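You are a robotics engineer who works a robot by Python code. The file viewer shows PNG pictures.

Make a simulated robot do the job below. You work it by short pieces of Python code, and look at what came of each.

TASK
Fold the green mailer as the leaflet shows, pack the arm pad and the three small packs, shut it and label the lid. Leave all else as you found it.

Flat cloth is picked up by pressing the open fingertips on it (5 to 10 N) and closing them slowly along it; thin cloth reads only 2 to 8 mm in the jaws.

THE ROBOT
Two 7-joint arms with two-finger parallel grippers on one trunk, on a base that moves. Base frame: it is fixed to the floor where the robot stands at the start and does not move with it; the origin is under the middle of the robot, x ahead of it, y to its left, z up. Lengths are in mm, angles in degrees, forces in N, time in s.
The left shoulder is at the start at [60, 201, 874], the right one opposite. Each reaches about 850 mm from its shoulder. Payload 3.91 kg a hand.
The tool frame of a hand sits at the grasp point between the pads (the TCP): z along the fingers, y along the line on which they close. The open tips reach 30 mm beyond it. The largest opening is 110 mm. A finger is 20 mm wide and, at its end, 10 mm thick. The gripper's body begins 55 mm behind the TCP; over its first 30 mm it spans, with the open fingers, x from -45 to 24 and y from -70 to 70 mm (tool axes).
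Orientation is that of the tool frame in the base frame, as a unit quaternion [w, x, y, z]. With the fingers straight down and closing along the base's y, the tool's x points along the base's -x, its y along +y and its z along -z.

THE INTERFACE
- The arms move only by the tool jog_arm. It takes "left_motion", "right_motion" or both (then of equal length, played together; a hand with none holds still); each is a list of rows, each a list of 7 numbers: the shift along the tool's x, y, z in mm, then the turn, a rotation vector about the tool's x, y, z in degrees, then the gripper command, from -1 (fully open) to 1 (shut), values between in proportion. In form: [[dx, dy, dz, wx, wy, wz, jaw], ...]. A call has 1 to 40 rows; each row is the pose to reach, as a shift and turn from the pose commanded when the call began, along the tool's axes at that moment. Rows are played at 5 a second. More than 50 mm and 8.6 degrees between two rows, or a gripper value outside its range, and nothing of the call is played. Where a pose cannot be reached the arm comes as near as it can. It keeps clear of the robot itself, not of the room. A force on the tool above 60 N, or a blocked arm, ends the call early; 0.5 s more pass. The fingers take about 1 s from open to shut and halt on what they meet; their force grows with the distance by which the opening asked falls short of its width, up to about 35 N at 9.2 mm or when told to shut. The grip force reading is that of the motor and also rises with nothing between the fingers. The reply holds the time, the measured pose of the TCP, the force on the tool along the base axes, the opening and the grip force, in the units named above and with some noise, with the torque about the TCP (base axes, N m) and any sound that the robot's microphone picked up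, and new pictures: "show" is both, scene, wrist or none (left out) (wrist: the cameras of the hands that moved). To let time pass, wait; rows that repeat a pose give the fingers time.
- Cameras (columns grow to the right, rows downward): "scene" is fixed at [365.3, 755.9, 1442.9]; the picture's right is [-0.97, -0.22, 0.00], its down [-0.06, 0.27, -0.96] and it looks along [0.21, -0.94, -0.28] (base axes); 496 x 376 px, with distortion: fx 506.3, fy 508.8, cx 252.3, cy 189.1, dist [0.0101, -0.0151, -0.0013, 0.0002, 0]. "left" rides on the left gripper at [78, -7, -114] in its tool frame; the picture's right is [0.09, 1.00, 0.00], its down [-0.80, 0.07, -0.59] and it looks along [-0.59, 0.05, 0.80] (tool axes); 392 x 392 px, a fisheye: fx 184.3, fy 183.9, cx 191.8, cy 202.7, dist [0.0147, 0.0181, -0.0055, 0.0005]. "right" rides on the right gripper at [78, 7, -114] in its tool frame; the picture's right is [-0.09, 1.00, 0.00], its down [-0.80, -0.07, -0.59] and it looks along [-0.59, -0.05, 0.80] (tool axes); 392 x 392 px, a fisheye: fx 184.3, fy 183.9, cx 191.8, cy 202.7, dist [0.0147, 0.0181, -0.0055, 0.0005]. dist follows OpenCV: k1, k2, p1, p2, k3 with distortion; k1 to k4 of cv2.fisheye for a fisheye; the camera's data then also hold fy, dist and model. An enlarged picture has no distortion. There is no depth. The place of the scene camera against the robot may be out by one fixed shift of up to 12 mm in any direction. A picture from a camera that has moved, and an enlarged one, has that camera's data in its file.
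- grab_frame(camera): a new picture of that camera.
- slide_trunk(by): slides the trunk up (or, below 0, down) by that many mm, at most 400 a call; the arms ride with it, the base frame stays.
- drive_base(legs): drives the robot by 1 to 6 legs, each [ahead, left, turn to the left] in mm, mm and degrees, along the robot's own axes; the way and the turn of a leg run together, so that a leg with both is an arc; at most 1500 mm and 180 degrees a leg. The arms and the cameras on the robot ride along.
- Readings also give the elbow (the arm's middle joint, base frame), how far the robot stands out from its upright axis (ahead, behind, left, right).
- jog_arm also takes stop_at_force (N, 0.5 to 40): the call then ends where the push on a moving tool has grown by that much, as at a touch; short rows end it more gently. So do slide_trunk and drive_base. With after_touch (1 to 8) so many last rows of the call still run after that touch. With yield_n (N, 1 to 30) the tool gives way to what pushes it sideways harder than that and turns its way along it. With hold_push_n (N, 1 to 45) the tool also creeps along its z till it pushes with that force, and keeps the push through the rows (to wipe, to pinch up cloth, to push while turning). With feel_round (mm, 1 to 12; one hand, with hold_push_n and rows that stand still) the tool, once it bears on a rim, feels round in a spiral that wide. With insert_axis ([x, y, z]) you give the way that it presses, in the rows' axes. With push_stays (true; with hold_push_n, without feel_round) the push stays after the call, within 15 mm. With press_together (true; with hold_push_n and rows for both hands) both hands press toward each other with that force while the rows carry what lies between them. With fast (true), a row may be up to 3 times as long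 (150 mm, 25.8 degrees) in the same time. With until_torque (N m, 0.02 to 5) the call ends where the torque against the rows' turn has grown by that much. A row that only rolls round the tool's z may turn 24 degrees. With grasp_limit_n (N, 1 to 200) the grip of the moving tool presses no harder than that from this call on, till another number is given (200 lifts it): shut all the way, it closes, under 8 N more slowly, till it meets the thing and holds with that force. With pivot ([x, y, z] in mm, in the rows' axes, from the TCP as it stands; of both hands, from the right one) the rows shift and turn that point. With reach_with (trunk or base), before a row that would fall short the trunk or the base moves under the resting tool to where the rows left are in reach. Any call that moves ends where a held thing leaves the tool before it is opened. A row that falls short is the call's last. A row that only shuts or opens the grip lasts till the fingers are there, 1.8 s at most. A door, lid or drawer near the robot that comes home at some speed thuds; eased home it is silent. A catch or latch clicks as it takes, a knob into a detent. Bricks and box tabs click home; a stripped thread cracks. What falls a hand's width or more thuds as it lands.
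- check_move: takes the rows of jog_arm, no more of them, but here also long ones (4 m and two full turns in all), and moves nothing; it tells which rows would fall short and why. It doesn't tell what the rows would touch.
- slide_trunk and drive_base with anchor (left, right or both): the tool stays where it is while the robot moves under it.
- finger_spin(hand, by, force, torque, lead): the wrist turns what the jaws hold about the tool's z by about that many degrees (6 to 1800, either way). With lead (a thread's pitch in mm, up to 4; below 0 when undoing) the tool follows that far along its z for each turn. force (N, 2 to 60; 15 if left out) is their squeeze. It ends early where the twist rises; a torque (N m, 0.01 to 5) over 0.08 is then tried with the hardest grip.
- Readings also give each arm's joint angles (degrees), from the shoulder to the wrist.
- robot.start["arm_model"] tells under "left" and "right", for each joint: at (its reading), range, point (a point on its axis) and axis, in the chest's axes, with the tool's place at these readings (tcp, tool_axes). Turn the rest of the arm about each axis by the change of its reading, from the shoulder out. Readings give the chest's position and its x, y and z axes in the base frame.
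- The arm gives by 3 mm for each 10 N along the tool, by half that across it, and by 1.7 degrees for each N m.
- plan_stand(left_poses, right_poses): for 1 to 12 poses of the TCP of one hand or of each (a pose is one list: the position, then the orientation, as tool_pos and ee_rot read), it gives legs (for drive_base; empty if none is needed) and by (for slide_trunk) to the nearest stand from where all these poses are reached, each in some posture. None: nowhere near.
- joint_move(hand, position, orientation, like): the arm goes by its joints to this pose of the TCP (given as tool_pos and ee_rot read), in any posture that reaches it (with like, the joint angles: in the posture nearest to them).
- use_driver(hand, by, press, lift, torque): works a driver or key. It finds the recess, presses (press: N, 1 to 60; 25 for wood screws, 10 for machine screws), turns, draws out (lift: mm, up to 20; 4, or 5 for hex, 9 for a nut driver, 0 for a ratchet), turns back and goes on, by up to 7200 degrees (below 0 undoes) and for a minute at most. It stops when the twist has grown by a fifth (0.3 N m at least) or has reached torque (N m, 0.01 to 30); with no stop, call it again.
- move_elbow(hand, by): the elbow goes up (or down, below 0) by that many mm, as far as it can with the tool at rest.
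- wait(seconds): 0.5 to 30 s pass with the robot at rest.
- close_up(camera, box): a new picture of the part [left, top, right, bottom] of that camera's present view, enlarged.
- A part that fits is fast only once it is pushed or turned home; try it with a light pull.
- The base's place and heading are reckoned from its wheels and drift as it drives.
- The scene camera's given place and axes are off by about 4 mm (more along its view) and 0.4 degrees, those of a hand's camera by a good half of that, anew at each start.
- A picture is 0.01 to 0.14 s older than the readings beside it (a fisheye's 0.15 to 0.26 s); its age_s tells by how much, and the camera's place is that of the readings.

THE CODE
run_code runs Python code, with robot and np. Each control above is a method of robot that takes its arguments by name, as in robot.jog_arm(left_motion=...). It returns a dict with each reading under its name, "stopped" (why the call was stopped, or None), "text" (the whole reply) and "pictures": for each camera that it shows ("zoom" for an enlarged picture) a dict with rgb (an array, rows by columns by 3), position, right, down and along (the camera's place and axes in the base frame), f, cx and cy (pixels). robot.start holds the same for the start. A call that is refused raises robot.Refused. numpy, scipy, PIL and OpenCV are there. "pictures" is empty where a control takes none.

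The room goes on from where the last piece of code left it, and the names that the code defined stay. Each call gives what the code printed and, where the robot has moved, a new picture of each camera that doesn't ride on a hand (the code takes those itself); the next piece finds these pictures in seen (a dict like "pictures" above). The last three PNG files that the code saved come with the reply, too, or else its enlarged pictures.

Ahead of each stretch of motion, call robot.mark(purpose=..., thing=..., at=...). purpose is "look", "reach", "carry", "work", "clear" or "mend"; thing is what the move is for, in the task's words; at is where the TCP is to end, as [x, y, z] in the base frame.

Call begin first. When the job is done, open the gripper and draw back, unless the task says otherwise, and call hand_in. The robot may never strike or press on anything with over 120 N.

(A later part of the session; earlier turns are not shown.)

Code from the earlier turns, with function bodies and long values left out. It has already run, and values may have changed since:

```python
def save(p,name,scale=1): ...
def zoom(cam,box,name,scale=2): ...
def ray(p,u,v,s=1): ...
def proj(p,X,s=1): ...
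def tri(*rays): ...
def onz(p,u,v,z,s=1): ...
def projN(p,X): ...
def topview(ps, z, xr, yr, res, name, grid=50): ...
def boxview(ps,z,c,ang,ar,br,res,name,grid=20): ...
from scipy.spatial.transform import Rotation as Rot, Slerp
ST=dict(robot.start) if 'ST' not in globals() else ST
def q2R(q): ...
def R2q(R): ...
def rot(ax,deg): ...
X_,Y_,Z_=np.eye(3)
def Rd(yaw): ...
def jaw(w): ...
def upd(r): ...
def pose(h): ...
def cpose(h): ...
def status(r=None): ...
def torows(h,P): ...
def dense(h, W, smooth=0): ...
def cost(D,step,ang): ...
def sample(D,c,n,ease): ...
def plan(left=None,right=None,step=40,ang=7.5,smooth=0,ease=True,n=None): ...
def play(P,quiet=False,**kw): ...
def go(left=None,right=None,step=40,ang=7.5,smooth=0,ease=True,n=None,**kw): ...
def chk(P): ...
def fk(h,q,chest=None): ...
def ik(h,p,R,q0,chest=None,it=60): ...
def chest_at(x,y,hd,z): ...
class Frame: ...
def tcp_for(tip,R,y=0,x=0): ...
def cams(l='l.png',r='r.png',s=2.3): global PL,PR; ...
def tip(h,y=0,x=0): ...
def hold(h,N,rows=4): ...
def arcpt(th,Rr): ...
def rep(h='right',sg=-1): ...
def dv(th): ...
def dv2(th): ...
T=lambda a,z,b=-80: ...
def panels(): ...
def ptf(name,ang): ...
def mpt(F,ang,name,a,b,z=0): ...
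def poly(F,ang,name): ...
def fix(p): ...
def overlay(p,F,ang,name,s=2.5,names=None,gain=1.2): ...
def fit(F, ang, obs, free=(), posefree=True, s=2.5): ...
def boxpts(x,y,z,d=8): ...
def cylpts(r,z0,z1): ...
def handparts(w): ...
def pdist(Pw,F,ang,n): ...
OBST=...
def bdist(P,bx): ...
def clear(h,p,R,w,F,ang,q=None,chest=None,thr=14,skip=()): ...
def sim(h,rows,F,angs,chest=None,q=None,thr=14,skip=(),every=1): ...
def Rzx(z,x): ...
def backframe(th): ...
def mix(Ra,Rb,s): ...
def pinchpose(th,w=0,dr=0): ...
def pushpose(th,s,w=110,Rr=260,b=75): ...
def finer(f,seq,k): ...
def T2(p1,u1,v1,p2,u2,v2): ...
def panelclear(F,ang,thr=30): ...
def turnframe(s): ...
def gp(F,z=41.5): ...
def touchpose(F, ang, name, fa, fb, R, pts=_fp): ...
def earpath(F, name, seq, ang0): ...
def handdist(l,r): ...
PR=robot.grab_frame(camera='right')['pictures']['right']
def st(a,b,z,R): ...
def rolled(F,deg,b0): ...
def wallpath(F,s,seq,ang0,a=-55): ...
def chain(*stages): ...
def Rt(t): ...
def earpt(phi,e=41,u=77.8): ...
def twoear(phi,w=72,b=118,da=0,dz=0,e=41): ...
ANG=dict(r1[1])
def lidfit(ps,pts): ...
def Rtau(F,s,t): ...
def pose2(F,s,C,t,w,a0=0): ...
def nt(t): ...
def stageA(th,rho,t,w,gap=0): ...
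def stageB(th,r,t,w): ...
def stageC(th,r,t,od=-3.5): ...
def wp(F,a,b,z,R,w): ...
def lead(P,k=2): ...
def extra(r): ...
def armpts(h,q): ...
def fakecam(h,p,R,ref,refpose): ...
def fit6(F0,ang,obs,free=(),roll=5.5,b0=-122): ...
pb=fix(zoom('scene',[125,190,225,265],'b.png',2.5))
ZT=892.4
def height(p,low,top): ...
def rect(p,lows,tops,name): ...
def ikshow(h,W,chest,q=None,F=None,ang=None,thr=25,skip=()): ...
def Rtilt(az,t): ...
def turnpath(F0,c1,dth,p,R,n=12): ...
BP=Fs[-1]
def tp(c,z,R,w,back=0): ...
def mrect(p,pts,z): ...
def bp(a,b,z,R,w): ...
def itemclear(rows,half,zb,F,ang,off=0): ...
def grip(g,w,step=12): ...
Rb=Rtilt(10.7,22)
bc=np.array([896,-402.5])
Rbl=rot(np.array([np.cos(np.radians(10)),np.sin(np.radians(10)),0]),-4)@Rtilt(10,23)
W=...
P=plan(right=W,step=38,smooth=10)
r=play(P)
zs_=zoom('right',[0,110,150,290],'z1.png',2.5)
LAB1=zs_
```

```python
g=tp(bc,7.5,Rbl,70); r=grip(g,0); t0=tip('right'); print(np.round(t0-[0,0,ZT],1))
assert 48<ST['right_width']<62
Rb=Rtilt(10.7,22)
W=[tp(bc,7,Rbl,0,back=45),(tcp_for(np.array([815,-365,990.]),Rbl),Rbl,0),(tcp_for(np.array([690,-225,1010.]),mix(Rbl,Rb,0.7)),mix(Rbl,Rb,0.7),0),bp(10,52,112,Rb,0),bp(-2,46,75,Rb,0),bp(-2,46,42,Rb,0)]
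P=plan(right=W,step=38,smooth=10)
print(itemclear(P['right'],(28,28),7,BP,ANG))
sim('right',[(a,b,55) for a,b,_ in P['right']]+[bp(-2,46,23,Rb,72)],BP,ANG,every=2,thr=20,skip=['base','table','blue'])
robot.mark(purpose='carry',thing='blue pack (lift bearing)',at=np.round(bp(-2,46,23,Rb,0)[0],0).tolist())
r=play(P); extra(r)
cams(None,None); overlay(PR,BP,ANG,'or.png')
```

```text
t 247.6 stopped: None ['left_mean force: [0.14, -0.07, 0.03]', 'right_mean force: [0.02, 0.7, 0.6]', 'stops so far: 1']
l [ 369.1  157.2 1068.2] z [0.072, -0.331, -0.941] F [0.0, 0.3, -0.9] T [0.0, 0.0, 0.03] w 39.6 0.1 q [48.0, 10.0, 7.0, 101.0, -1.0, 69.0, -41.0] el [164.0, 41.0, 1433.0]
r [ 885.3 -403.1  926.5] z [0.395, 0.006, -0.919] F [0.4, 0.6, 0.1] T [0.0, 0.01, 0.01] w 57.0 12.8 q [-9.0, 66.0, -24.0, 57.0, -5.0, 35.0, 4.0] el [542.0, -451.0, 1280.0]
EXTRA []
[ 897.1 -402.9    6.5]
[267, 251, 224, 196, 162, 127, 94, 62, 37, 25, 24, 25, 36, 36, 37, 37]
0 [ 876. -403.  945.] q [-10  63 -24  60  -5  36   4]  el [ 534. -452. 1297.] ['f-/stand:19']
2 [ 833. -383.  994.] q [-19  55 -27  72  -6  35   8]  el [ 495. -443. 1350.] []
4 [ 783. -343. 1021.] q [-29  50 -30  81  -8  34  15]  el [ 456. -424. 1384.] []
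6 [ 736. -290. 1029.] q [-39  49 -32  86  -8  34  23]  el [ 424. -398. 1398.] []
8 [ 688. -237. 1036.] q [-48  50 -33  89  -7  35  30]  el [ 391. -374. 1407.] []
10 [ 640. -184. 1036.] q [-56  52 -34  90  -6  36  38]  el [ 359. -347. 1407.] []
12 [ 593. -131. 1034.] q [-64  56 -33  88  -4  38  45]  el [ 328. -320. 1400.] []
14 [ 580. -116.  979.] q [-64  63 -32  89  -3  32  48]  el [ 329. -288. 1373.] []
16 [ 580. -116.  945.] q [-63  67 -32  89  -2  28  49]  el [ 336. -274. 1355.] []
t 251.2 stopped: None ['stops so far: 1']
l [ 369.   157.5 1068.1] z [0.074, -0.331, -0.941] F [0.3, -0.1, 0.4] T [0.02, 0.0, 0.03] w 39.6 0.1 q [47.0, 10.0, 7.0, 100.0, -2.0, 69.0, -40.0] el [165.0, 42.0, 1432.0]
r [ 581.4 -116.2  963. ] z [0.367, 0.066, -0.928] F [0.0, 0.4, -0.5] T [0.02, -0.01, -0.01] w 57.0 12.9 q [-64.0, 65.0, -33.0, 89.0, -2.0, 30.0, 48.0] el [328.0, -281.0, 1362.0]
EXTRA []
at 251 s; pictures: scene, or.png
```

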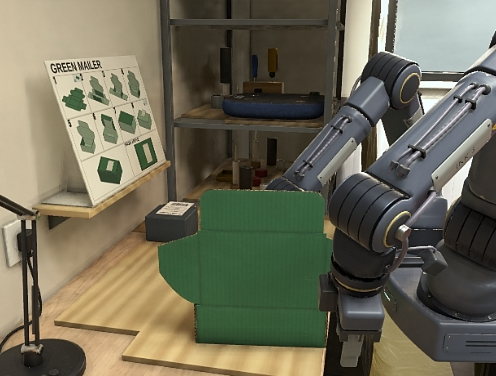

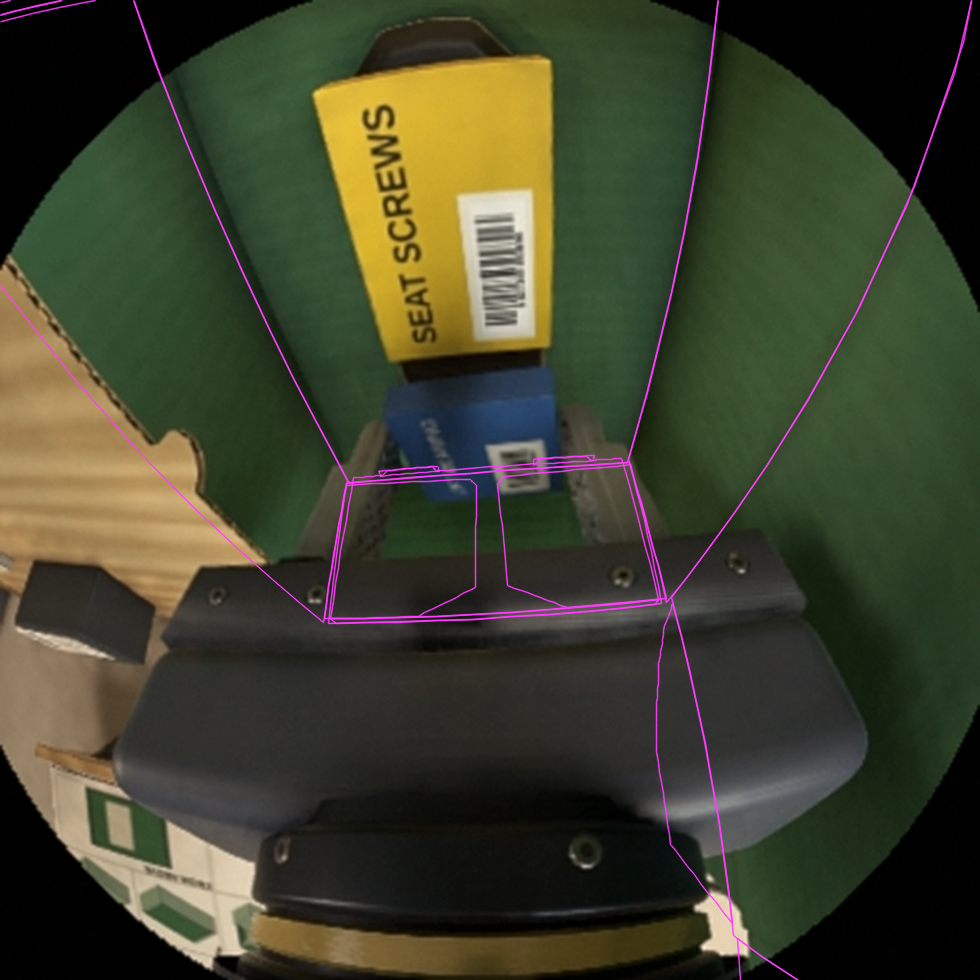

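```python
print('yellow top',[np.round(BP.inv(onz(PR,*t,894.6+29,2.5))).tolist() for t in[(313,94),(552,57),(550,347),(388,361)]])
zb=BP.inv(tip('right'))[2]-6.5; print('blue low edge',[np.round(BP.inv(onz(PR,*t,894.6+zb,2.5))).tolist() for t in[(386,386),(553,367)]])
wc=np.array([849,-686.]); Rw=Rtilt(-73,10)
OBST.pop('blue',None); OBST['label']=((855,943),(-612,-490),(964,972)); OBST['white']=((812,882),(-742,-628),(892,905))
W=[bp(-1,44,70,Rb,74),bp(20,50,112,Rb,74),(tcp_for(np.array([670,-330,1010.]),mix(Rb,Rw,0.42)),mix(Rb,Rw,0.42),68),(tcp_for(np.array([775,-590,1005.]),mix(Rb,Rw,0.88)),mix(Rb,Rw,0.88),64),tp(wc+[-8,-3],4,Rw,62,back=95),tp(wc,4,Rw,62,back=55)]
g=bp(-2,46,22.5,Rb,0)
Pw=chain(dict(right=[(g[0],Rb,74)]),dict(right=W,step=42,smooth=12))
sim('right',Pw['right']+[tp(wc,4,Rw,62)],BP,ANG,every=2,thr=45,skip=['base','table'])
```

```text
yellow top [[25.0, -69.0, 29.0], [-27.0, -70.0, 29.0], [-27.0, 15.0, 29.0], [25.0, 15.0, 29.0]]
blue low edge [[27.0, 21.0, 34.0], [-27.0, 19.0, 34.0]]
0 [ 580. -116.  961.] q [-64  65 -32  89  -1  30  48]  el [ 331. -279. 1363.] ['body/front:35', 'body/back:33', 'body/lid:21', 'body/tuck:32', 'cam/outR:45', 'cam/spineR:41', 'cam/inR:42', 'fore/lid:42', 'fore/tuck:40']
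2 [ 580. -116.  948.] q [-63  66 -32  89  -1  28  48]  el [ 334. -273. 1356.] ['f+/back:29', 'f+/lid:31', 'f-/front:33', 'body/front:27', 'body/back:24', 'body/lid:20', 'body/tuck:32', 'cam/earfR:36', 'cam/earbR:34', 'cam/outR:33', 'cam/spineR:29', 'cam/inR:29', 'fore/lid:40', 'fore/tuck:39']
4 [ 579. -116.  967.] q [-64  64 -33  89  -2  30  48]  el [ 329. -282. 1367.] ['f+/back:25', 'f+/lid:26', 'f-/front:28', 'body/front:40', 'body/back:38', 'body/lid:22', 'body/tuck:32', 'fore/lid:45', 'fore/tuck:41']
6 [ 592. -147. 1035.] q [-65  54 -35  91  -3  37  45]  el [ 323. -325. 1405.] ['f-/front:26']
8 [ 621. -223. 1036.] q [-61  50 -41  96  -1  37  49]  el [ 336. -349. 1416.] ['f+/front:29', 'f+/spineL:44', 'f+/inL:44']
10 [ 650. -299. 1038.] q [-56  47 -46  98   0  39  51]  el [ 356. -372. 1421.] []
12 [ 681. -374. 1038.] q [-48  45 -49  97   2  41  51]  el [ 382. -396. 1420.] []
14 [ 714. -449. 1037.] q [-38  44 -51  93   4  44  50]  el [ 414. -420. 1412.] []
16 [ 746. -524. 1035.] q [-27  46 -52  84   7  50  50]  el [ 450. -446. 1394.] []
18 [ 781. -597. 1032.] q [-14  49 -52  71  11  58  51]  el [ 491. -476. 1362.] ['f+/stand:40', 'f+/label:44']
20 [ 829. -661. 1020.] q [  1  58 -50  49  16  69  53]  el [ 537. -517. 1302.] ['f+/label:36']
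22 [ 845. -672.  980.] q [  6  64 -48  42  17  68  54]  el [ 554. -528. 1266.] ['f+/white:44', 'f+/label:38', 'f-/white:44', 'body/ledge:43']
23 [ 847. -681.  926.] q [ 10  68 -47  41  19  64  54]  el [ 566. -535. 1234.] ['f+/white:-6', 'f+/label:38', 'f-/white:-6', 'body/label:21', 'cam/stand:44', 'cam/label:44']
at 251 s; pictures: none, as the robot has not moved
```

```python
r=grip(g,74,step=7); print(np.round(BP.inv(tip('right')),1))
robot.mark(purpose='reach',thing='white pack (felt glides)',at=np.round(tp(wc,4,Rw,62)[0],0).tolist())
r=play(plan(right=W,step=42,smooth=12)); extra(r)
cams(None,'r.png',2.5)
```

```text
t 253.1 stopped: None ['left_mean force: [-0.34, 0.18, 0.36]', 'right_mean force: [-0.23, -0.04, 0.21]', 'stops so far: 1']
l [ 368.9  157.6 1068.2] z [0.074, -0.331, -0.941] F [0.5, 0.4, 0.2] T [-0.02, -0.02, 0.02] w 39.6 0.0 q [47.0, 10.0, 7.0, 100.0, -2.0, 69.0, -40.0] el [165.0, 39.0, 1430.0]
r [ 581.3 -116.2  944.8] z [0.365, 0.064, -0.929] F [0.6, 0.0, -0.1] T [-0.02, -0.03, 0.03] w 74.0 0.1 q [-63.0, 67.0, -32.0, 89.0, -1.0, 28.0, 48.0] el [334.0, -275.0, 1353.0]
EXTRA []
[-1.  47.2 22.3]
t 258.1 stopped: None ['stops so far: 1']
l [ 369.2  156.7 1068.5] z [0.072, -0.331, -0.941] F [0.2, 0.3, 1.0] T [0.02, 0.01, -0.01] w 39.6 0.1 q [48.0, 10.0, 7.0, 100.0, -1.0, 69.0, -41.0] el [165.0, 39.0, 1430.0]
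r [ 847.9 -671.2  981. ] z [0.049, -0.168, -0.985] F [-0.4, -0.2, 0.3] T [-0.01, -0.01, -0.03] w 61.7 0.0 q [6.0, 63.0, -47.0, 42.0, 16.0, 69.0, 55.0] el [555.0, -532.0, 1270.0]
EXTRA []
at 258 s; pictures: scene, r.png
```

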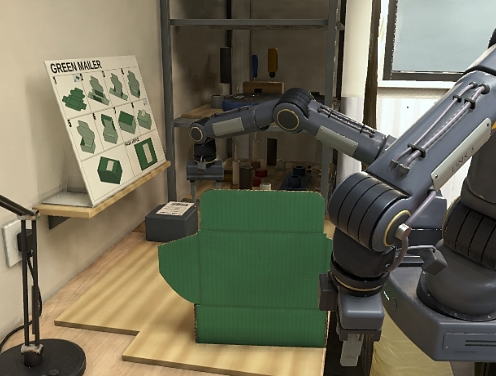

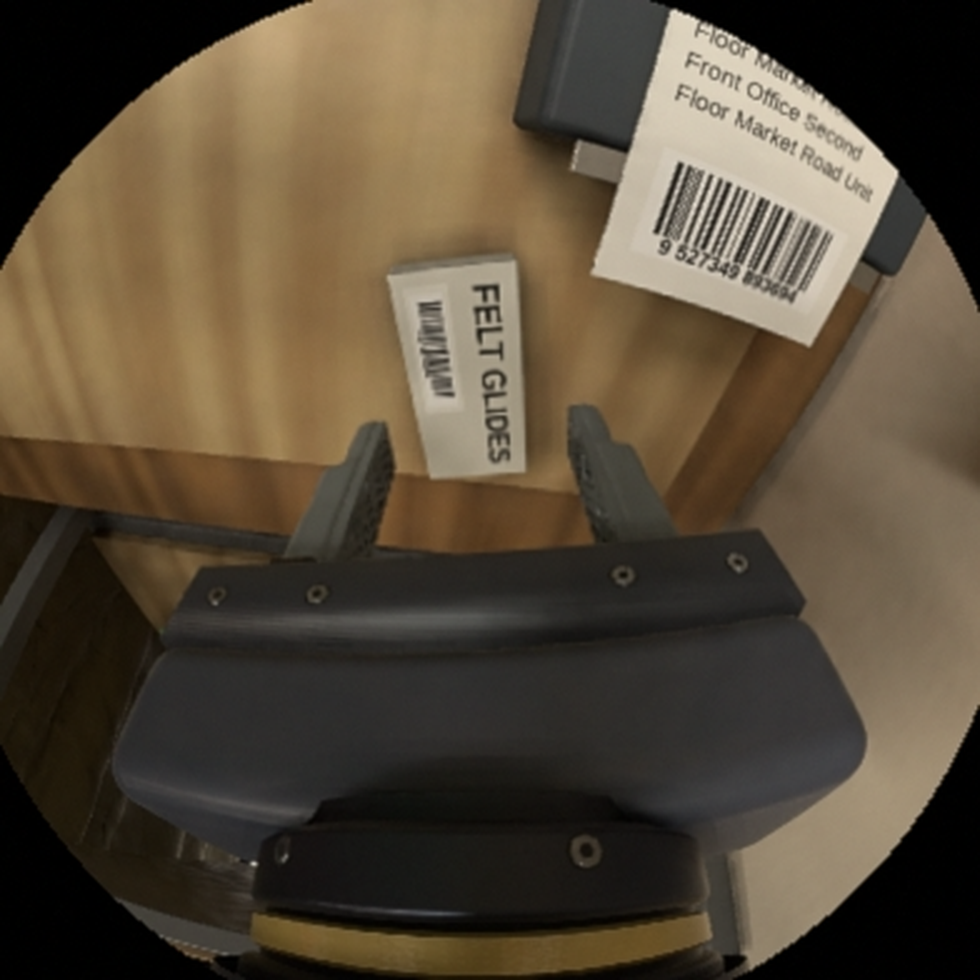

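```python
V=mrect(PR,[(387,274),(518,261),(526,471),(430,478)],12); print(np.round(V))
LAB2=PR
zz=zoom('right',[195,20,345,150],'z1.png',2.5); LAB3=zz
print('label corners',tri(ray(PR,592,274,2.5),ray(LAB1,103,400,2.5)),tri(ray(PR,810,347,2.5),ray(LAB1,435,556,2.5)))
print('with scene',tri(ray(PR,592,274,2.5),ray(pb,858,169,2.5)),tri(ray(PR,810,347,2.5),ray(pb,558,147,2.5)))
print('plate',tri(ray(PR,570,170,2.5),ray(LAB1,156,360,2.5)))
for z in(966,969): print(z,[np.round(onz(PR,*t,z,2.5),1).tolist() for t in[(592,274),(810,347),(570,170),(577,142),(618,183),(516,122)]])
```

```text
[ 845.5 -680. ] [ 50.3 108.7] 16.9
[[ 806. -635.  904.]
 [ 854. -621.  904.]
 [ 885. -725.  904.]
 [ 838. -739.  904.]]
label corners (array([ 861. , -602.8,  971. ]), array([1.1, 1.1])) (array([ 933.8, -600.5,  971.1]), array([0.8, 0.8]))
with scene (array([ 860.1, -602.8,  970.9]), array([1.9, 1.9])) (array([ 933.9, -600.1,  971.8]), array([0.2, 0.2]))
plate (array([ 848.9, -580.1,  969. ]), array([1.2, 1.2]))
966 [[863.6, -603.6, 966.0], [939.8, -601.4, 966.0], [850.6, -579.7, 966.0], [850.3, -572.7, 966.0], [862.4, -579.3, 966.0], [836.0, -571.8, 966.0]]
969 [[862.6, -602.9, 969.0], [936.9, -600.7, 969.0], [850.0, -579.6, 969.0], [849.7, -572.8, 969.0], [861.5, -579.2, 969.0], [835.8, -571.9, 969.0]]
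at 258 s; pictures: z1.png
```

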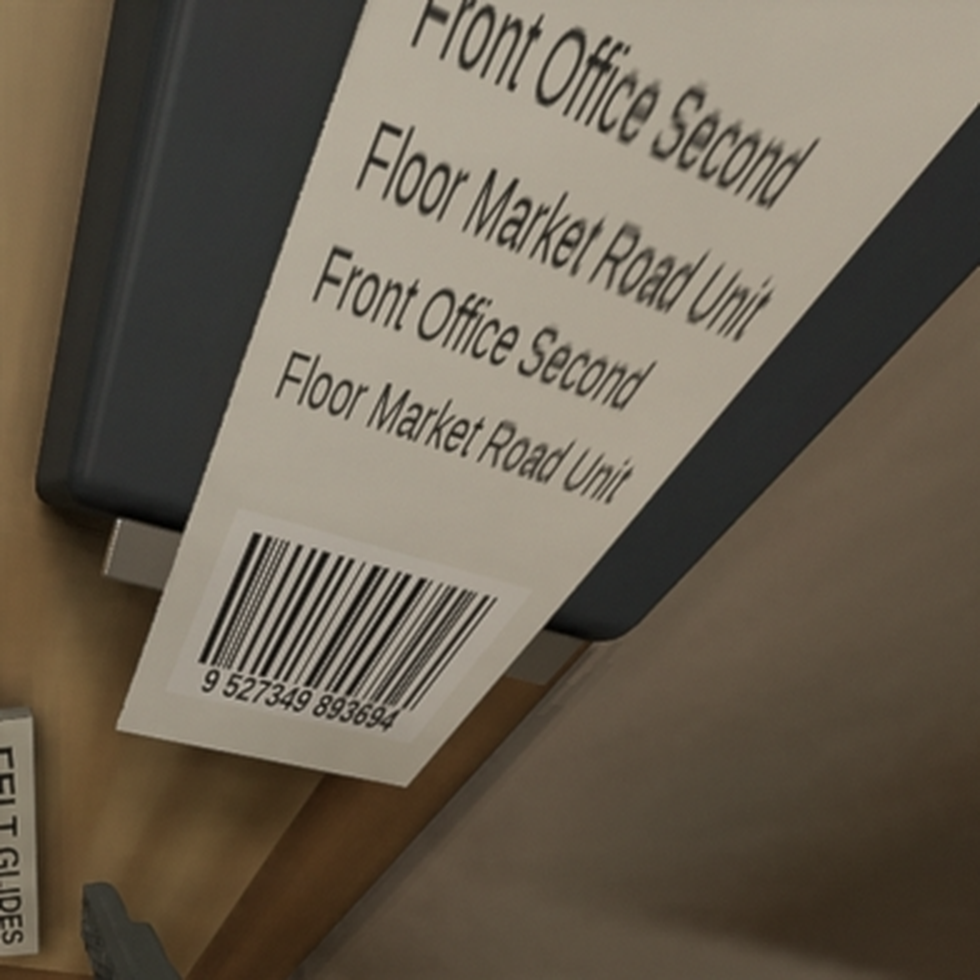

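```python
wc=np.array([844,-680.5]); g=tp(wc,5,Rw,68)
P=chain(dict(right=[g],step=14),dict(right=[(g[0],Rw,0)],n=2))
for i in range(len(P['right'])): P['right'][i]=(P['right'][i][0],P['right'][i][1],68 if i<len(P['right'])-2 else 0)
r=play(P); extra(r); t0=tip('right'); print(np.round(t0-[0,0,ZT],1))
assert 45<ST['right_width']<56
Rb=Rtilt(10.7,10)
OBST.pop('white',None)
W=[tp(wc+[-12,-2],32,Rw,0),(tcp_for(np.array([770,-625,985.]),mix(Rb,Rw,0.92)),mix(Rb,Rw,0.92),0),(tcp_for(np.array([650,-340,1014.]),mix(Rb,Rw,0.35)),mix(Rb,Rw,0.35),0),bp(22,12,116,Rb,0),bp(-2,0,85,Rb,0),bp(-2,0,52,Rb,0)]
P=plan(right=W,step=42,smooth=12)
print(itemclear(P['right'],(55,26),5,BP,ANG))
def itemobst(rows,half,zb):
    out=[]
    for p_,R_,w_ in rows:
        t=p_+30*R_[:,2]; ax=np.cross(R_[:,1],Z_); ax/=np.linalg.norm(ax); ay=R_[:,1]
        pts=np.array([t+ax*u+ay*v+Z_*(dz-zb) for u in np.linspace(-half[0],half[0],12) for v in(-half[1],half[1]) for dz in (0,12)])
        out.append(round(min(bdist(pts,OBST[k]).min() for k in('stand','label'))))
    return out
print(itemobst(P['right'],(55,26),5))
sim('right',[(a,b,50) for a,b,_ in P['right']]+[bp(-2,0,34,Rb,70)],BP,ANG,every=2,thr=20,skip=['base','table'])
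```

```text
t 261.3 stopped: None ['left_mean force: [-0.37, 0.17, 0.25]', 'right_mean force: [0.23, 0.38, 0.08]', 'stops so far: 1']
l [ 369.2  156.7 1068.5] z [0.074, -0.331, -0.941] F [0.6, 0.0, 0.3] T [-0.01, 0.0, 0.02] w 39.6 0.0 q [48.0, 10.0, 7.0, 100.0, -1.0, 69.0, -41.0] el [165.0, 42.0, 1435.0]
r [ 844.7 -677.4  926.7] z [0.049, -0.168, -0.985] F [-0.3, 0.8, 0.5] T [0.01, 0.01, -0.01] w 48.5 13.4 q [8.0, 68.0, -48.0, 44.0, 18.0, 63.0, 54.0] el [564.0, -531.0, 1242.0]
EXTRA []
[ 846.2 -682.4    4.8]
[471, 444, 413, 379, 338, 298, 259, 221, 183, 147, 112, 78, 47, 30, 33, 32, 48, 51, 50]
[42, 30, 42, 55, 49, 53, 66, 81, 101, 136, 163, 196, 233, 273, 315, 358, 391, 401, 401]
0 [ 833. -677.  947.] q [  6  64 -48  48  18  62  53]  el [ 556. -527. 1262.] []
2 [ 785. -636.  998.] q [ -7  53 -51  68  14  57  50]  el [ 513. -495. 1338.] []
4 [ 746. -570. 1020.] q [-20  46 -52  82  10  52  47]  el [ 470. -467. 1382.] []
6 [ 714. -496. 1027.] q [-31  43 -50  91   6  48  45]  el [ 433. -445. 1406.] []
8 [ 681. -421. 1035.] q [-40  42 -48  96   4  46  44]  el [ 400. -426. 1421.] []
10 [ 648. -346. 1043.] q [-49  42 -44  98   2  46  43]  el [ 374. -409. 1429.] []
12 [ 615. -271. 1042.] q [-55  45 -39  97   2  46  42]  el [ 357. -386. 1427.] []
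14 [ 581. -197. 1041.] q [-59  49 -34  93   2  48  41]  el [ 344. -360. 1419.] []
16 [ 547. -131. 1021.] q [-62  55 -29  87   3  48  41]  el [ 335. -324. 1400.] []
18 [ 541. -123.  976.] q [-61  60 -28  88   4  42  42]  el [ 342. -302. 1380.] []
19 [ 541. -123.  958.] q [-61  62 -27  89   4  40  42]  el [ 346. -295. 1371.] []
at 261 s; pictures: scene
```

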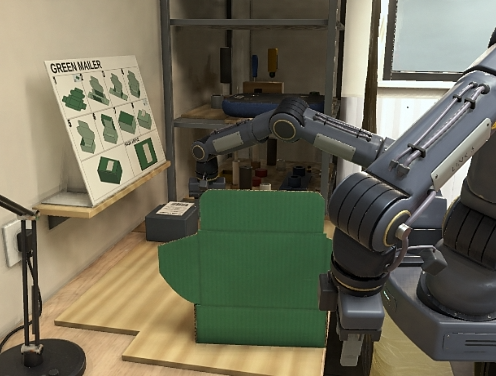

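```python
robot.mark(purpose='carry',thing='white pack (felt glides)',at=np.round(bp(-2,0,34,Rb,0)[0],0).tolist())
r=play(P); extra(r)
cams(None,None); overlay(PR,BP,ANG,'or.png')
```

```text
t 265.6 stopped: None ['stops so far: 1']
l [ 368.9  157.4 1068.2] z [0.074, -0.331, -0.941] F [-0.2, 0.1, 0.0] T [0.01, -0.01, 0.0] w 39.6 0.0 q [47.0, 10.0, 7.0, 101.0, -2.0, 69.0, -40.0] el [165.0, 42.0, 1435.0]
r [ 541.7 -123.8  974.7] z [0.167, 0.034, -0.985] F [0.0, -0.6, -0.5] T [-0.01, -0.02, 0.02] w 48.8 12.9 q [-61.0, 60.0, -27.0, 88.0, 4.0, 42.0, 42.0] el [346.0, -306.0, 1383.0]
EXTRA []
at 266 s; pictures: scene, or.png
```

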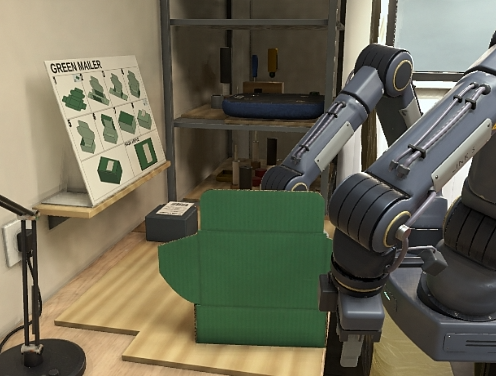

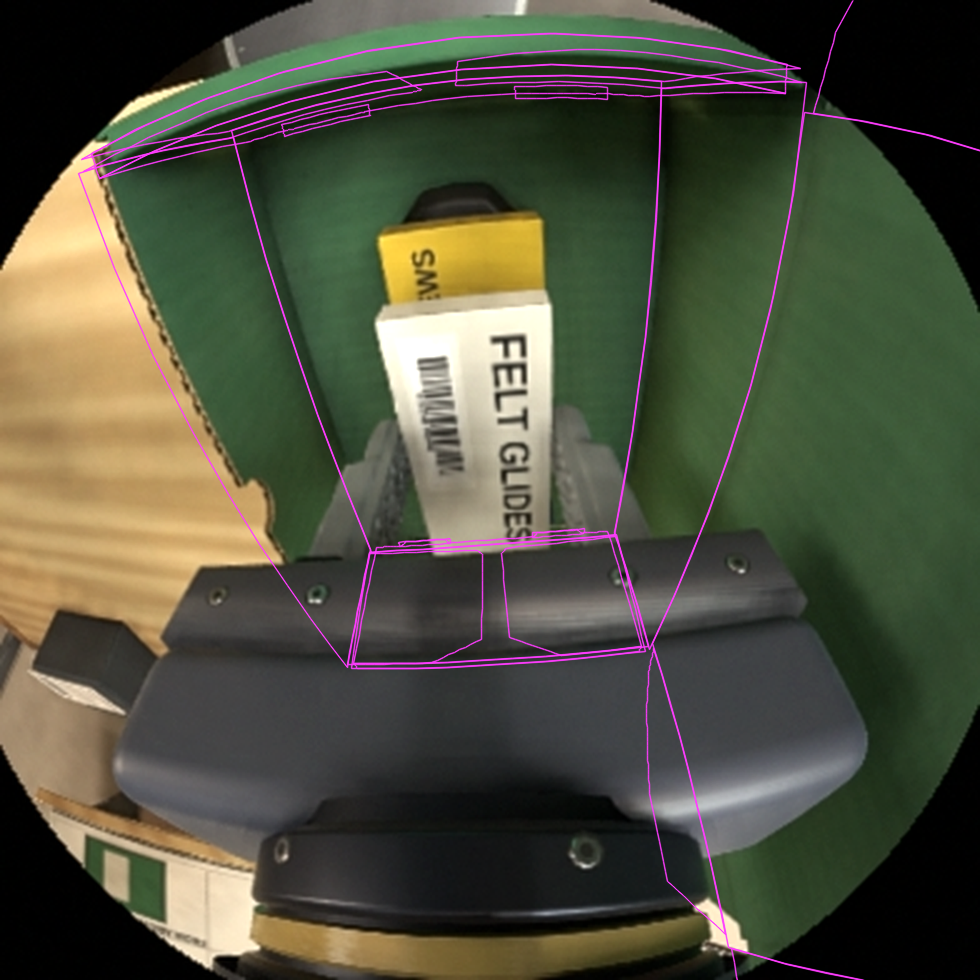

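```python
print('front top',[np.round(BP.inv(onz(PR,*t,894.6+80,2.5)),1).tolist() for t in[(104,170),(150,305),(235,478),(280,552)]])
print('floor front',[np.round(BP.inv(onz(PR,*t,894.6,2.5)),1).tolist() for t in[(245,135),(290,330)]],'back',[np.round(BP.inv(onz(PR,*t,894.6,2.5)),1).tolist() for t in[(665,100),(650,330)]])
r=grip(bp(-2,0,34.3,Rb,0),66,step=7); print(np.round(BP.inv(tip('right')),1))
cams(None,'r.png',2.5)
```

```text
front top [[72.9, -114.6, 80.0], [74.3, -78.3, 80.0], [74.5, -18.2, 80.0], [74.0, 19.4, 80.0]]
floor front [[71.7, -116.2, 0.0], [75.9, -32.1, 0.0]] back [[-78.3, -112.6, 0.0], [-78.8, -16.5, 0.0]]
t 267.6 stopped: None ['left_mean force: [0.0, -0.05, -0.18]', 'right_mean force: [0.03, 0.15, 0.24]', 'stops so far: 1']
l [ 369.   157.6 1068.1] z [0.074, -0.331, -0.941] F [-0.8, -0.2, -0.2] T [-0.01, 0.03, 0.02] w 39.6 0.0 q [47.0, 10.0, 7.0, 100.0, -2.0, 69.0, -40.0] el [165.0, 42.0, 1435.0]
r [ 541.5 -124.4  957.2] z [0.167, 0.032, -0.985] F [-0.5, -0.3, 0.2] T [-0.01, -0.03, -0.01] w 65.8 0.0 q [-60.0, 62.0, -27.0, 89.0, 4.0, 39.0, 42.0] el [348.0, -298.0, 1372.0]
EXTRA []
[-0.4  0.6 33. ]
at 268 s; pictures: scene, r.png
```

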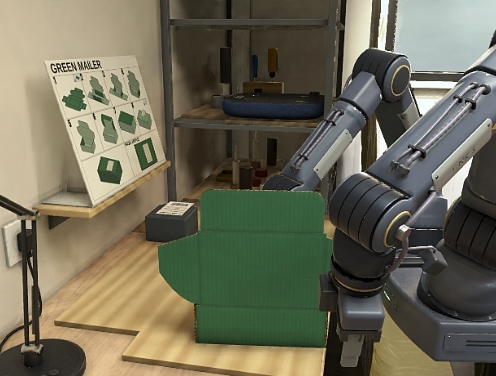

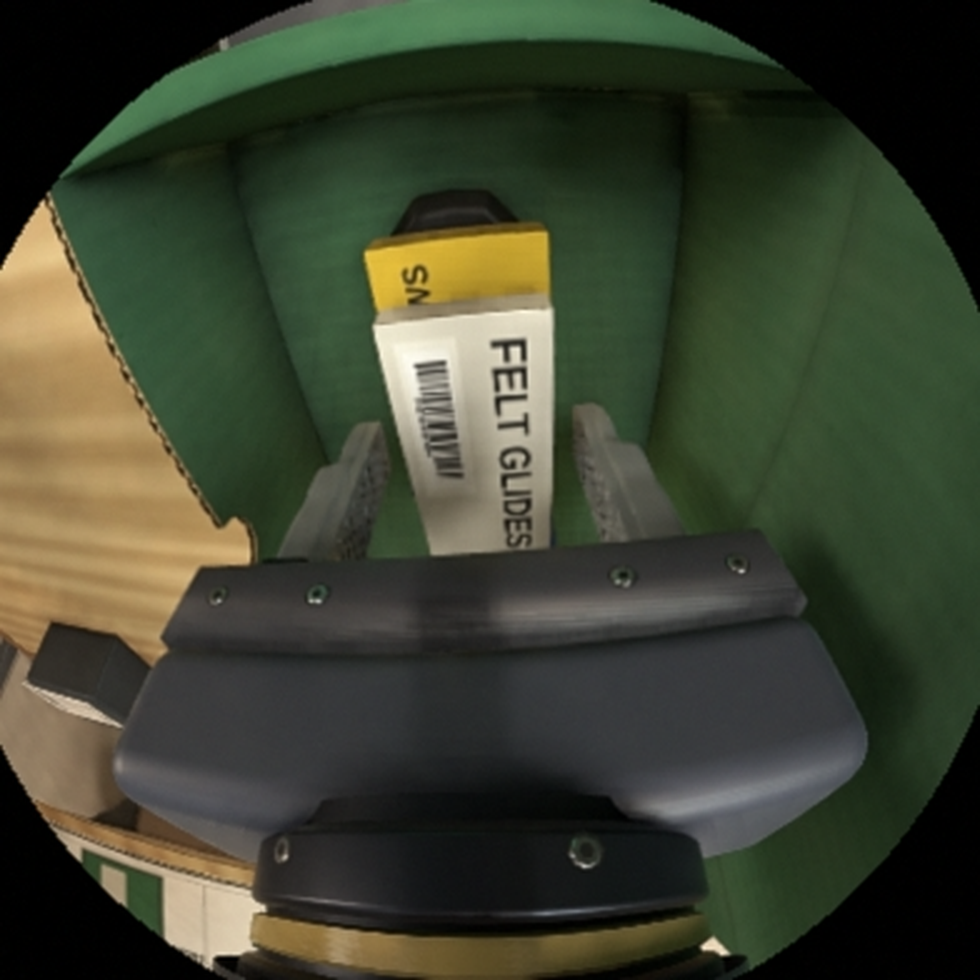

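```python
ANG.update(front=89.5,back=88,lid=-1,tuck=0,flapL=0,flapR=0)
def paxes(F,ang,name):
    Rp,t=ptf(name,ang); M=F.R@Rp; return M[:,0],M[:,1],M[:,2]
def flappose(F,ang,s,u,e,gam,up,w,back=0,dn=0):
    n='flapL' if s>0 else 'flapR'; ax,ay,az=paxes(F,ang,n); U=-ax; E=s*ay; g=np.radians(gam)
    z=-(np.cos(g)*U+np.sin(g)*E); x=(np.sin(g)*U-np.cos(g)*E)*up
    R=Rzx(z,x); c=mpt(F,ang,n,-(158+u),s*(110+e),-1.15)+dn*az
    return (tcp_for(c,R)-back*z,R,w)
def tuckpose(F,ang,r,bt,w,back=0,s=-1,camout=1):
    ax,ay,az=paxes(F,ang,'tuck'); R=Rzx(-s*ay,-ax*camout); c=mpt(F,ang,'tuck',-(307.5+r),s*bt,-1.15)
    return (tcp_for(c,R)-back*R[:,2],R,w)
BF=Frame((686,-206),-172,894.6)
def fl(F,up,gam=32):
    out={}
    for h,s in(('left',-1),('right',1)):
        rows=[];angs=[]
        for psi,al in [(0,-1),(30,-1),(60,-1),(93,2),(93,18),(93,34),(93,50)]:
            a=dict(ANG,tuck=58,flapL=psi,flapR=psi,lid=al); rows.append(flappose(F,a,s,100,52,gam,up,3)); angs.append(a)
        out[h]=(rows,angs)
    return out
ql=np.array(ST['left_joint angles']); qr=np.array(ST['right_joint angles'])
for up in(1,-1):
    print('CAM up' if up>0 else 'CAM down'); o=fl(BF,up)
    for h in o:
        p0,R0=pose(h); rows,angs=o[h]
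        pre=[(p0+(rows[0][0]-p0)*s_+Z_*80*np.sin(np.pi*s_),mix(R0,rows[0][1],s_),3) for s_ in np.linspace(0,1,8)[1:-1]]
        q=np.array(ST[h+'_joint angles'])
        for w in pre: q=ik(h,w[0],w[1],q)[0]
        sim(h,rows,BF,angs,q=q,thr=22,skip=['flapL','flapR'])
```

```text
CAM up
0 [ 748.  -18. 1101.] q [ 4 64  6 24  6 97 87]  el [ 439.   14. 1267.] []
1 [ 715.  -31. 1103.] q [  2  42   1  65   9  62 110]  el [ 360.   20. 1368.] []
2 [ 694.  -59. 1104.] q [-14  33 -12  85   5  39 144]  el [ 321.  -26. 1417.] []
3 [ 683.  -98. 1101.] q [-56  46 -58  95  25  29 171]  el [ 314. -194. 1426.] ['body/tuck:11']
4 [ 651. -102. 1078.] q [-55  39 -48 114  23  -5 171]  el [ 291. -161. 1444.] ['body/tuck:11']
5 [ 627. -106. 1046.] q [-38  40 -27 127  19 -44 171]  el [ 331. -116. 1426.] ['body/tuck:11']
6 [ 613. -108. 1009.] q [-19  55 -10 131  12 -82 171]  el [ 415.  -80. 1351.] ['f+/spineR:18', 'f+/inR:19', 'f-/earfR:20', 'f-/outR:17', 'f-/spineR:16', 'f-/inR:18', 'body/tuck:11']
0 [ 797. -370. 1101.] q [-10  55 -35  47  40  87  79]  el [ 515. -476. 1334.] []
1 [ 762. -366. 1103.] q [-25  42 -43  77  42  61  97]  el [ 445. -464. 1404.] []
2 [ 734. -346. 1104.] q [-45  41 -56  92  42  41 127]  el [ 383. -422. 1431.] []
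3 [ 713. -311. 1101.] q [-66  58 -75  97  46  36 168]  el [ 316. -306. 1395.] ['body/tuck:11']
4 [ 681. -315. 1078.] q [-68  48 -60 115  46  -2 164]  el [ 305. -356. 1430.] ['body/tuck:11']
5 [ 657. -319. 1046.] q [-49  44 -30 127  39 -45 169]  el [ 375. -398. 1426.] ['body/tuck:11']
6 [ 642. -321. 1009.] q [-27  58  -7 130  31 -86 171]  el [ 480. -400. 1350.] ['f+/earfL:20', 'f+/outL:17', 'f+/spineL:16', 'f+/inL:18', 'f-/spineL:18', 'f-/inL:19', 'body/tuck:11']
CAM down
0 [ 748.  -18. 1101.] q [  9  65  30  24 -15  97 -88]  el [ 435.   35. 1252.] []
1 [ 715.  -31. 1103.] q [ 15  45  27  65 -12  63 -58]  el [ 351.   68. 1340.] []
2 [ 694.  -59. 1104.] q [  3  33  13  85 -17  41 -21]  el [ 315.   25. 1398.] ['body/tuck:22']
3 [ 683.  -98. 1101.] q [-29  33 -16  95 -34  31  37]  el [ 311.  -72. 1433.] ['body/tuck:8']
4 [ 651. -102. 1078.] q [-61  45 -59 114 -49  -8  68]  el [ 292. -205. 1434.] ['body/tuck:8']
5 [ 627. -106. 1046.] q [-71  75 -74 127 -17 -43  64]  el [ 317. -348. 1326.] ['body/tuck:8']
6 [ 613. -108. 1009.] q [-70  97 -66 131  16 -62  62]  el [ 337. -396. 1208.] ['f+/earfR:20', 'f+/outR:17', 'f+/spineR:16', 'f+/inR:18', 'f-/spineR:18', 'f-/inR:19', 'body/tuck:8']
0 [ 797. -370. 1101.] q [  7  52   8  47   6  82 -87]  el [ 523. -554. 1322.] []
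1 [ 762. -366. 1103.] q [  2  36   1  77   8  53 -62]  el [ 458. -566. 1392.] []
2 [ 734. -346. 1104.] q [-19  30 -15  92   0  34 -23]  el [ 408. -526. 1432.] ['body/tuck:22']
3 [ 713. -311. 1101.] q [-53  40 -46  97  -8  28  28]  el [ 356. -413. 1440.] ['body/tuck:8']
4 [ 681. -315. 1078.] q [-69  49 -61 115 -10  -1  41]  el [ 302. -350. 1428.] ['body/tuck:8']
5 [ 657. -319. 1046.] q [-76  70 -67 127   5 -29  48]  el [ 264. -250. 1349.] ['body/tuck:8']
6 [ 642. -321. 1009.] q [-79  95 -61 130  31 -47  54]  el [ 239. -186. 1223.] ['f+/spineL:18', 'f+/inL:19', 'f-/earfL:20', 'f-/outL:17', 'f-/spineL:16', 'f-/inL:18', 'body/tuck:8']
at 268 s; pictures: none, as the robot has not moved
```

```python
import dis,io
o=fk('left',ql); print(type(o),[np.shape(x) for x in o])
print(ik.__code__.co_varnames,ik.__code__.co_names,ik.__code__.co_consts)
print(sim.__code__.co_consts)
s=io.StringIO(); dis.dis(ik,file=s); print(s.getvalue()[:9000])
```

```text
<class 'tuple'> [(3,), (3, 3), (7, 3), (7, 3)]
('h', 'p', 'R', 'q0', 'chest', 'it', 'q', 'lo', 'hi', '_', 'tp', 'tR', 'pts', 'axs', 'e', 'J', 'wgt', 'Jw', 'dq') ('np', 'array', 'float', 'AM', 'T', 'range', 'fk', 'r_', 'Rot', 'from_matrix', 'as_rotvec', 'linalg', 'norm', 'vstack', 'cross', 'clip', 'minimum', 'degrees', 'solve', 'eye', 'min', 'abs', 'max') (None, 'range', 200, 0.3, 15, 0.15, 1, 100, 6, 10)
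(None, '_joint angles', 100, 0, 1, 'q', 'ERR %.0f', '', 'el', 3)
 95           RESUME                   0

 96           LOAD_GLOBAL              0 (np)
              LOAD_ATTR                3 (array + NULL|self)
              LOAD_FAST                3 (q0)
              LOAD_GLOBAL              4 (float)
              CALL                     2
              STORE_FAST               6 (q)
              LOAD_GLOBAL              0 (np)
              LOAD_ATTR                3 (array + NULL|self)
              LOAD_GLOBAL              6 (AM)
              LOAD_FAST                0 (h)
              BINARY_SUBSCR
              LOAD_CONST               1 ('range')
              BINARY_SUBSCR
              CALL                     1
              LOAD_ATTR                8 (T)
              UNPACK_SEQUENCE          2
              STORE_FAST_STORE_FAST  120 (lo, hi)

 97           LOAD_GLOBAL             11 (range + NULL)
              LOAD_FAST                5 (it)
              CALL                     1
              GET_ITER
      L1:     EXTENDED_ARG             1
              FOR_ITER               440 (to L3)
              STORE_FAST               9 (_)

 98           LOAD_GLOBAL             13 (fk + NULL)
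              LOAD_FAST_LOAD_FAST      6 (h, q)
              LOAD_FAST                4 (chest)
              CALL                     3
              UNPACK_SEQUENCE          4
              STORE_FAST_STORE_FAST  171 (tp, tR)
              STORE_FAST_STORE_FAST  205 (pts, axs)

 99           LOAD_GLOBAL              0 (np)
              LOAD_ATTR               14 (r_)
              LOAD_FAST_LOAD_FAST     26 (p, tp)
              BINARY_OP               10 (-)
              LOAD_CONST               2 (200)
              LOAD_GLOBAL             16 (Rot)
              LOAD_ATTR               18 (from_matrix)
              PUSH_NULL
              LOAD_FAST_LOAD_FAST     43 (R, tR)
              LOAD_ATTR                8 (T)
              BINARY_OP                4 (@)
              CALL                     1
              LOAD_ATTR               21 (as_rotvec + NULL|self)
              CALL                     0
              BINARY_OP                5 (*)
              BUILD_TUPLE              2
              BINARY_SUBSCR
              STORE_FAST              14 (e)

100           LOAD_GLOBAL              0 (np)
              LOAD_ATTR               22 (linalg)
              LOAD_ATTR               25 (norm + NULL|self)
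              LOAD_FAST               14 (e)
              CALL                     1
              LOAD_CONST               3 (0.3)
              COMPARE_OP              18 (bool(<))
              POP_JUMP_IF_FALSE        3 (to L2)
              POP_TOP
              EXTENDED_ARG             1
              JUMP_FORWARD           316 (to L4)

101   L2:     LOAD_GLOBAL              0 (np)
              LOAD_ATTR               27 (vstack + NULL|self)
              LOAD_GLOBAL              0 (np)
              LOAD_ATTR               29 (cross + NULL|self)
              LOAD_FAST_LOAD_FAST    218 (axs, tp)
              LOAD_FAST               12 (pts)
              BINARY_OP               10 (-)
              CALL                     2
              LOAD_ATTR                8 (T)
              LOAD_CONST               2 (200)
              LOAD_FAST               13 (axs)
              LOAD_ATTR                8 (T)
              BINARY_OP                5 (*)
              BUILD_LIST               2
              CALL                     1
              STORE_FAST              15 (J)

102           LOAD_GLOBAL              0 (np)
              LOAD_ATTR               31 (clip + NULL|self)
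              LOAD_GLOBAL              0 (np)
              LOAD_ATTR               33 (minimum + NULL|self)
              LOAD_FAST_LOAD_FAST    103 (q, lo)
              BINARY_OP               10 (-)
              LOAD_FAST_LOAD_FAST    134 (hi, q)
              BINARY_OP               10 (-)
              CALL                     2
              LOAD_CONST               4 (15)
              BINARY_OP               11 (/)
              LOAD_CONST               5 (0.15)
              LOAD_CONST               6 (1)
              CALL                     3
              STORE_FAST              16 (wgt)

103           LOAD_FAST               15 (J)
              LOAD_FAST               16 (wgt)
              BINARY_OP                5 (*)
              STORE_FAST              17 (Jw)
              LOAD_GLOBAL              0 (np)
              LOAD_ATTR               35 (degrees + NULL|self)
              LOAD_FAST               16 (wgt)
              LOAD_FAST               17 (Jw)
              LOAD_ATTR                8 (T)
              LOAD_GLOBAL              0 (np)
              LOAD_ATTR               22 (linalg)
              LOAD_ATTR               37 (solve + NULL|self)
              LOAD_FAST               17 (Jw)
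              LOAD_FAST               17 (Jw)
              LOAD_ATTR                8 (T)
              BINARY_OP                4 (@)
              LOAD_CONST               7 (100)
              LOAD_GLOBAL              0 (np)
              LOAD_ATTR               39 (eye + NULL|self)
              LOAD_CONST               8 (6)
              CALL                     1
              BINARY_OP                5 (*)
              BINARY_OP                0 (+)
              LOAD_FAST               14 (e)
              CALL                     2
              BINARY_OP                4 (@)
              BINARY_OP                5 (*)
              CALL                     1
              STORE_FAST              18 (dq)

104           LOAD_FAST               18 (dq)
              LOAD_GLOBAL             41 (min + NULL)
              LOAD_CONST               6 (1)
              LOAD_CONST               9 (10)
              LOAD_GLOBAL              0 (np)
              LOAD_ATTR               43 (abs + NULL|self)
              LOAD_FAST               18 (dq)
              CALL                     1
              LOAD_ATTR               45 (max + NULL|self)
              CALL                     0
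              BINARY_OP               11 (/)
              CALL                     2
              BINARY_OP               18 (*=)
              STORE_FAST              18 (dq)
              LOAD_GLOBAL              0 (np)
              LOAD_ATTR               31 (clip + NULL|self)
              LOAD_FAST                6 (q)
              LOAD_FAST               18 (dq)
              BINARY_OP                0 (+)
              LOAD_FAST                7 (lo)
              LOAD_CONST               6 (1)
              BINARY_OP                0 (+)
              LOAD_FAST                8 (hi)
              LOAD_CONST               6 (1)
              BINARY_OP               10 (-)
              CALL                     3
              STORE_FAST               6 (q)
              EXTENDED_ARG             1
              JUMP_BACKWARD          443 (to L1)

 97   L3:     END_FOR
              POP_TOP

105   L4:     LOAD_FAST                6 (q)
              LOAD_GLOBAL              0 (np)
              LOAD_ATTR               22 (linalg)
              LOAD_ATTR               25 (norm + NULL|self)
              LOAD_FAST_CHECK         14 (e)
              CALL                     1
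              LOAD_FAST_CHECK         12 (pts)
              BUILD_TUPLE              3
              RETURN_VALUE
at 268 s; pictures: none, as the robot has not moved
```

```python
def densew(W,p0,R0,step=15,ang=4):
    out=[]
    for p,R,w in W:
        n=int(max(1,np.ceil(np.linalg.norm(p-p0)/step),np.ceil(np.degrees(np.linalg.norm(Rot.from_matrix(R0.T@R).as_rotvec()))/ang)))
        out+=[(p0+(p-p0)*s_,mix(R0,R,s_),w) for s_ in np.linspace(0,1,n+1)[1:]]; p0,R0=p,R
    return out
def run(h,W,q):
    p0,R0=fk(h,q)[:2]; Q=[];emax=0
    for w in W:
        for d in densew([w],p0,R0): q,e,pts=ik(h,d[0],d[1],q)
        emax=max(emax,e); Q.append(q.copy()); p0,R0=w[0],w[1]
    return Q,emax
def skel(h,q):
    t,R,pts,_=fk(h,q); K=[pts[1],pts[3],pts[5]]; return np.vstack([np.linspace(K[i],K[i+1],12) for i in range(2)])
def armdist(a,b):
    from scipy.spatial.distance import cdist
    return round(cdist(skel('left',a),skel('right',b)).min())
def variant(c,hd,upL,upR,gam=32,alend=40,u=100,e=54,show=False):
    F=Frame(c,hd-180,894.6); a0=dict(ANG)
    tk=[tuckpose(F,dict(a0,tuck=t),52,82,3,back=bk) for t,bk in[(0,60),(0,0),(60,0),(115,0),(58,0),(58,50)]]
    seq=[(0,-1),(25,-1),(50,2),(75,8),(93,16),(93,28),(93,alend)]
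    def fr(s,up): return [flappose(F,dict(a0,tuck=58,flapL=ps_,flapR=ps_,lid=al),s,u,e,gam,up,3) for ps_,al in seq]
    L=fr(-1,upL); R_=fr(1,upR)
    midL=[] if upL>0 else [(L[0][0]+Z_*30+Y_*40,rot(F.a,50)@Rd(hd),3)]
    QL,eL=run('left',tk+midL+L,ql)
    hold_=(tcp_for(F(76,50,35),Rd(hd+90-180)),Rd(hd-90),3)
    h0=(tcp_for(BP(74,50,35),Rd(10.7)),Rd(10.7),3)
    midR=[(hold_[0]+Z_*80,hold_[1],3)]+([] if upR>0 else [((hold_[0]+R_[0][0])/2+Z_*80-Y_*60,Rd(hd),3)])
    QR,eR=run('right',[h0,hold_]+midR+R_,qr)
    d=[armdist(a,b) for a,b in zip(QL[-7:],QR[-7:])]
    print(c,hd,upL,upR,'err',round(eL),round(eR),'armdist',d,'q7',round(max(abs(q[6]) for q in QL)),round(max(abs(q[6]) for q in QR)),'elR y min',round(min(fk('right',q)[2][3][1] for q in QR)))
    if show:
        for h,Q in(('left',QL),('right',QR)):
            for q in Q: print(h,np.round(q).astype(int),np.round(fk(h,q)[2][3]).astype(int))
for hd in(0,10,18):
    for upL,upR in[(1,1),(-1,1),(1,-1),(-1,-1)]:
        variant((686,-206),hd,upL,upR)
```

```text
(686, -206) 0 1 1 err 29 0 armdist [403, 403, 398, 315, 161, 204, 204] q7 171 171 elR y min -474
(686, -206) 0 -1 1 err 35 0 armdist [403, 403, 398, 315, 160, 203, 203] q7 97 171 elR y min -474
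(686, -206) 0 1 -1 err 29 0 armdist [403, 403, 403, 315, 204, 179, 137] q7 171 106 elR y min -559
(686, -206) 0 -1 -1 err 35 0 armdist [403, 403, 403, 315, 203, 151, 102] q7 97 106 elR y min -559
(686, -206) 10 1 1 err 0 0 armdist [403, 403, 401, 301, 177, 204, 204] q7 169 169 elR y min -471
(686, -206) 10 -1 1 err 0 0 armdist [403, 403, 401, 313, 175, 203, 198] q7 92 169 elR y min -471
(686, -206) 10 1 -1 err 0 0 armdist [403, 403, 403, 315, 189, 203, 191] q7 169 96 elR y min -550
(686, -206) 10 -1 -1 err 0 0 armdist [403, 403, 403, 315, 187, 146, 69] q7 92 96 elR y min -550
(686, -206) 18 1 1 err 0 0 armdist [403, 403, 402, 298, 191, 204, 204] q7 171 163 elR y min -495
(686, -206) 18 -1 1 err 0 0 armdist [403, 403, 402, 311, 204, 197, 129] q7 84 163 elR y min -495
(686, -206) 18 1 -1 err 0 0 armdist [403, 403, 403, 315, 184, 204, 204] q7 171 94 elR y min -539
(686, -206) 18 -1 -1 err 0 0 armdist [403, 403, 403, 315, 197, 137, 74] q7 84 94 elR y min -539
at 268 s; pictures: none, as the robot has not moved
```

```python
variant((686,-206),11,1,1,show=True)
for c in [(670,-212),(700,-205)]:
    for g_ in (28,36): variant(c,11,1,1,gam=g_)
```

```text
(686, -206) 11 1 1 err 0 0 armdist [403, 403, 401, 302, 179, 204, 204] q7 170 169 elR y min -471
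left [18 66 15 32 55 98 83] [ 414   78 1232]
left [14 64 15 41 55 90 79] [ 418   62 1251]
left [22 57 23 60 50 83 11] [ 381   95 1272]
left [ 27  62  31  62  42  79 -47] [ 379  116 1235]
left [21 57 23 60 50 83 13] [ 381   94 1273]
left [25 58 22 55 49 90 15] [ 373  107 1265]
left [  0  59 -11  33  20  92  84] [ 429    3 1297]
left [ -6  43 -16  65  23  66 100] [ 368   -9 1377]
left [-19  33 -24  88  22  40 121] [ 317  -41 1424]
left [-42  32 -41 104  21  16 150] [ 290 -105 1446]
left [-60  41 -54 113  34   0 165] [ 286 -188 1441]
left [-48  38 -35 124  29 -30 167] [ 306 -140 1439]
left [-31  45 -17 131  23 -61 170] [ 363 -107 1404]
right [-44  60 -24  82   4  50  28] [ 422 -338 1364]
right [-50  60 -46  92  27  48  92] [ 393 -321 1371]
right [-56  53 -51  89  23  59  95] [ 363 -343 1404]
right [ -8  59 -36  40  42  92  78] [ 526 -471 1316]
right [-21  46 -43  69  44  69  91] [ 466 -461 1386]
right [-38  39 -51  90  46  45 108] [ 401 -444 1428]
right [-56  41 -60 106  53  21 129] [ 344 -402 1440]
right [-66  46 -60 113  65   2 141] [ 313 -365 1433]
right [-45  37 -28 124  41 -34 157] [ 376 -438 1439]
right [-34  46 -16 130  30 -62 169] [ 429 -422 1404]
(670, -212) 11 1 1 err 0 0 armdist [403, 403, 389, 282, 147, 205, 205] q7 170 168 elR y min -462
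(670, -212) 11 1 1 err 0 0 armdist [403, 403, 403, 322, 202, 202, 202] q7 170 169 elR y min -480
(700, -205) 11 1 1 err 0 0 armdist [403, 403, 383, 274, 140, 205, 205] q7 169 167 elR y min -465
(700, -205) 11 1 1 err 0 0 armdist [403, 403, 402, 322, 202, 202, 202] q7 169 169 elR y min -482
at 268 s; pictures: none, as the robot has not moved
```

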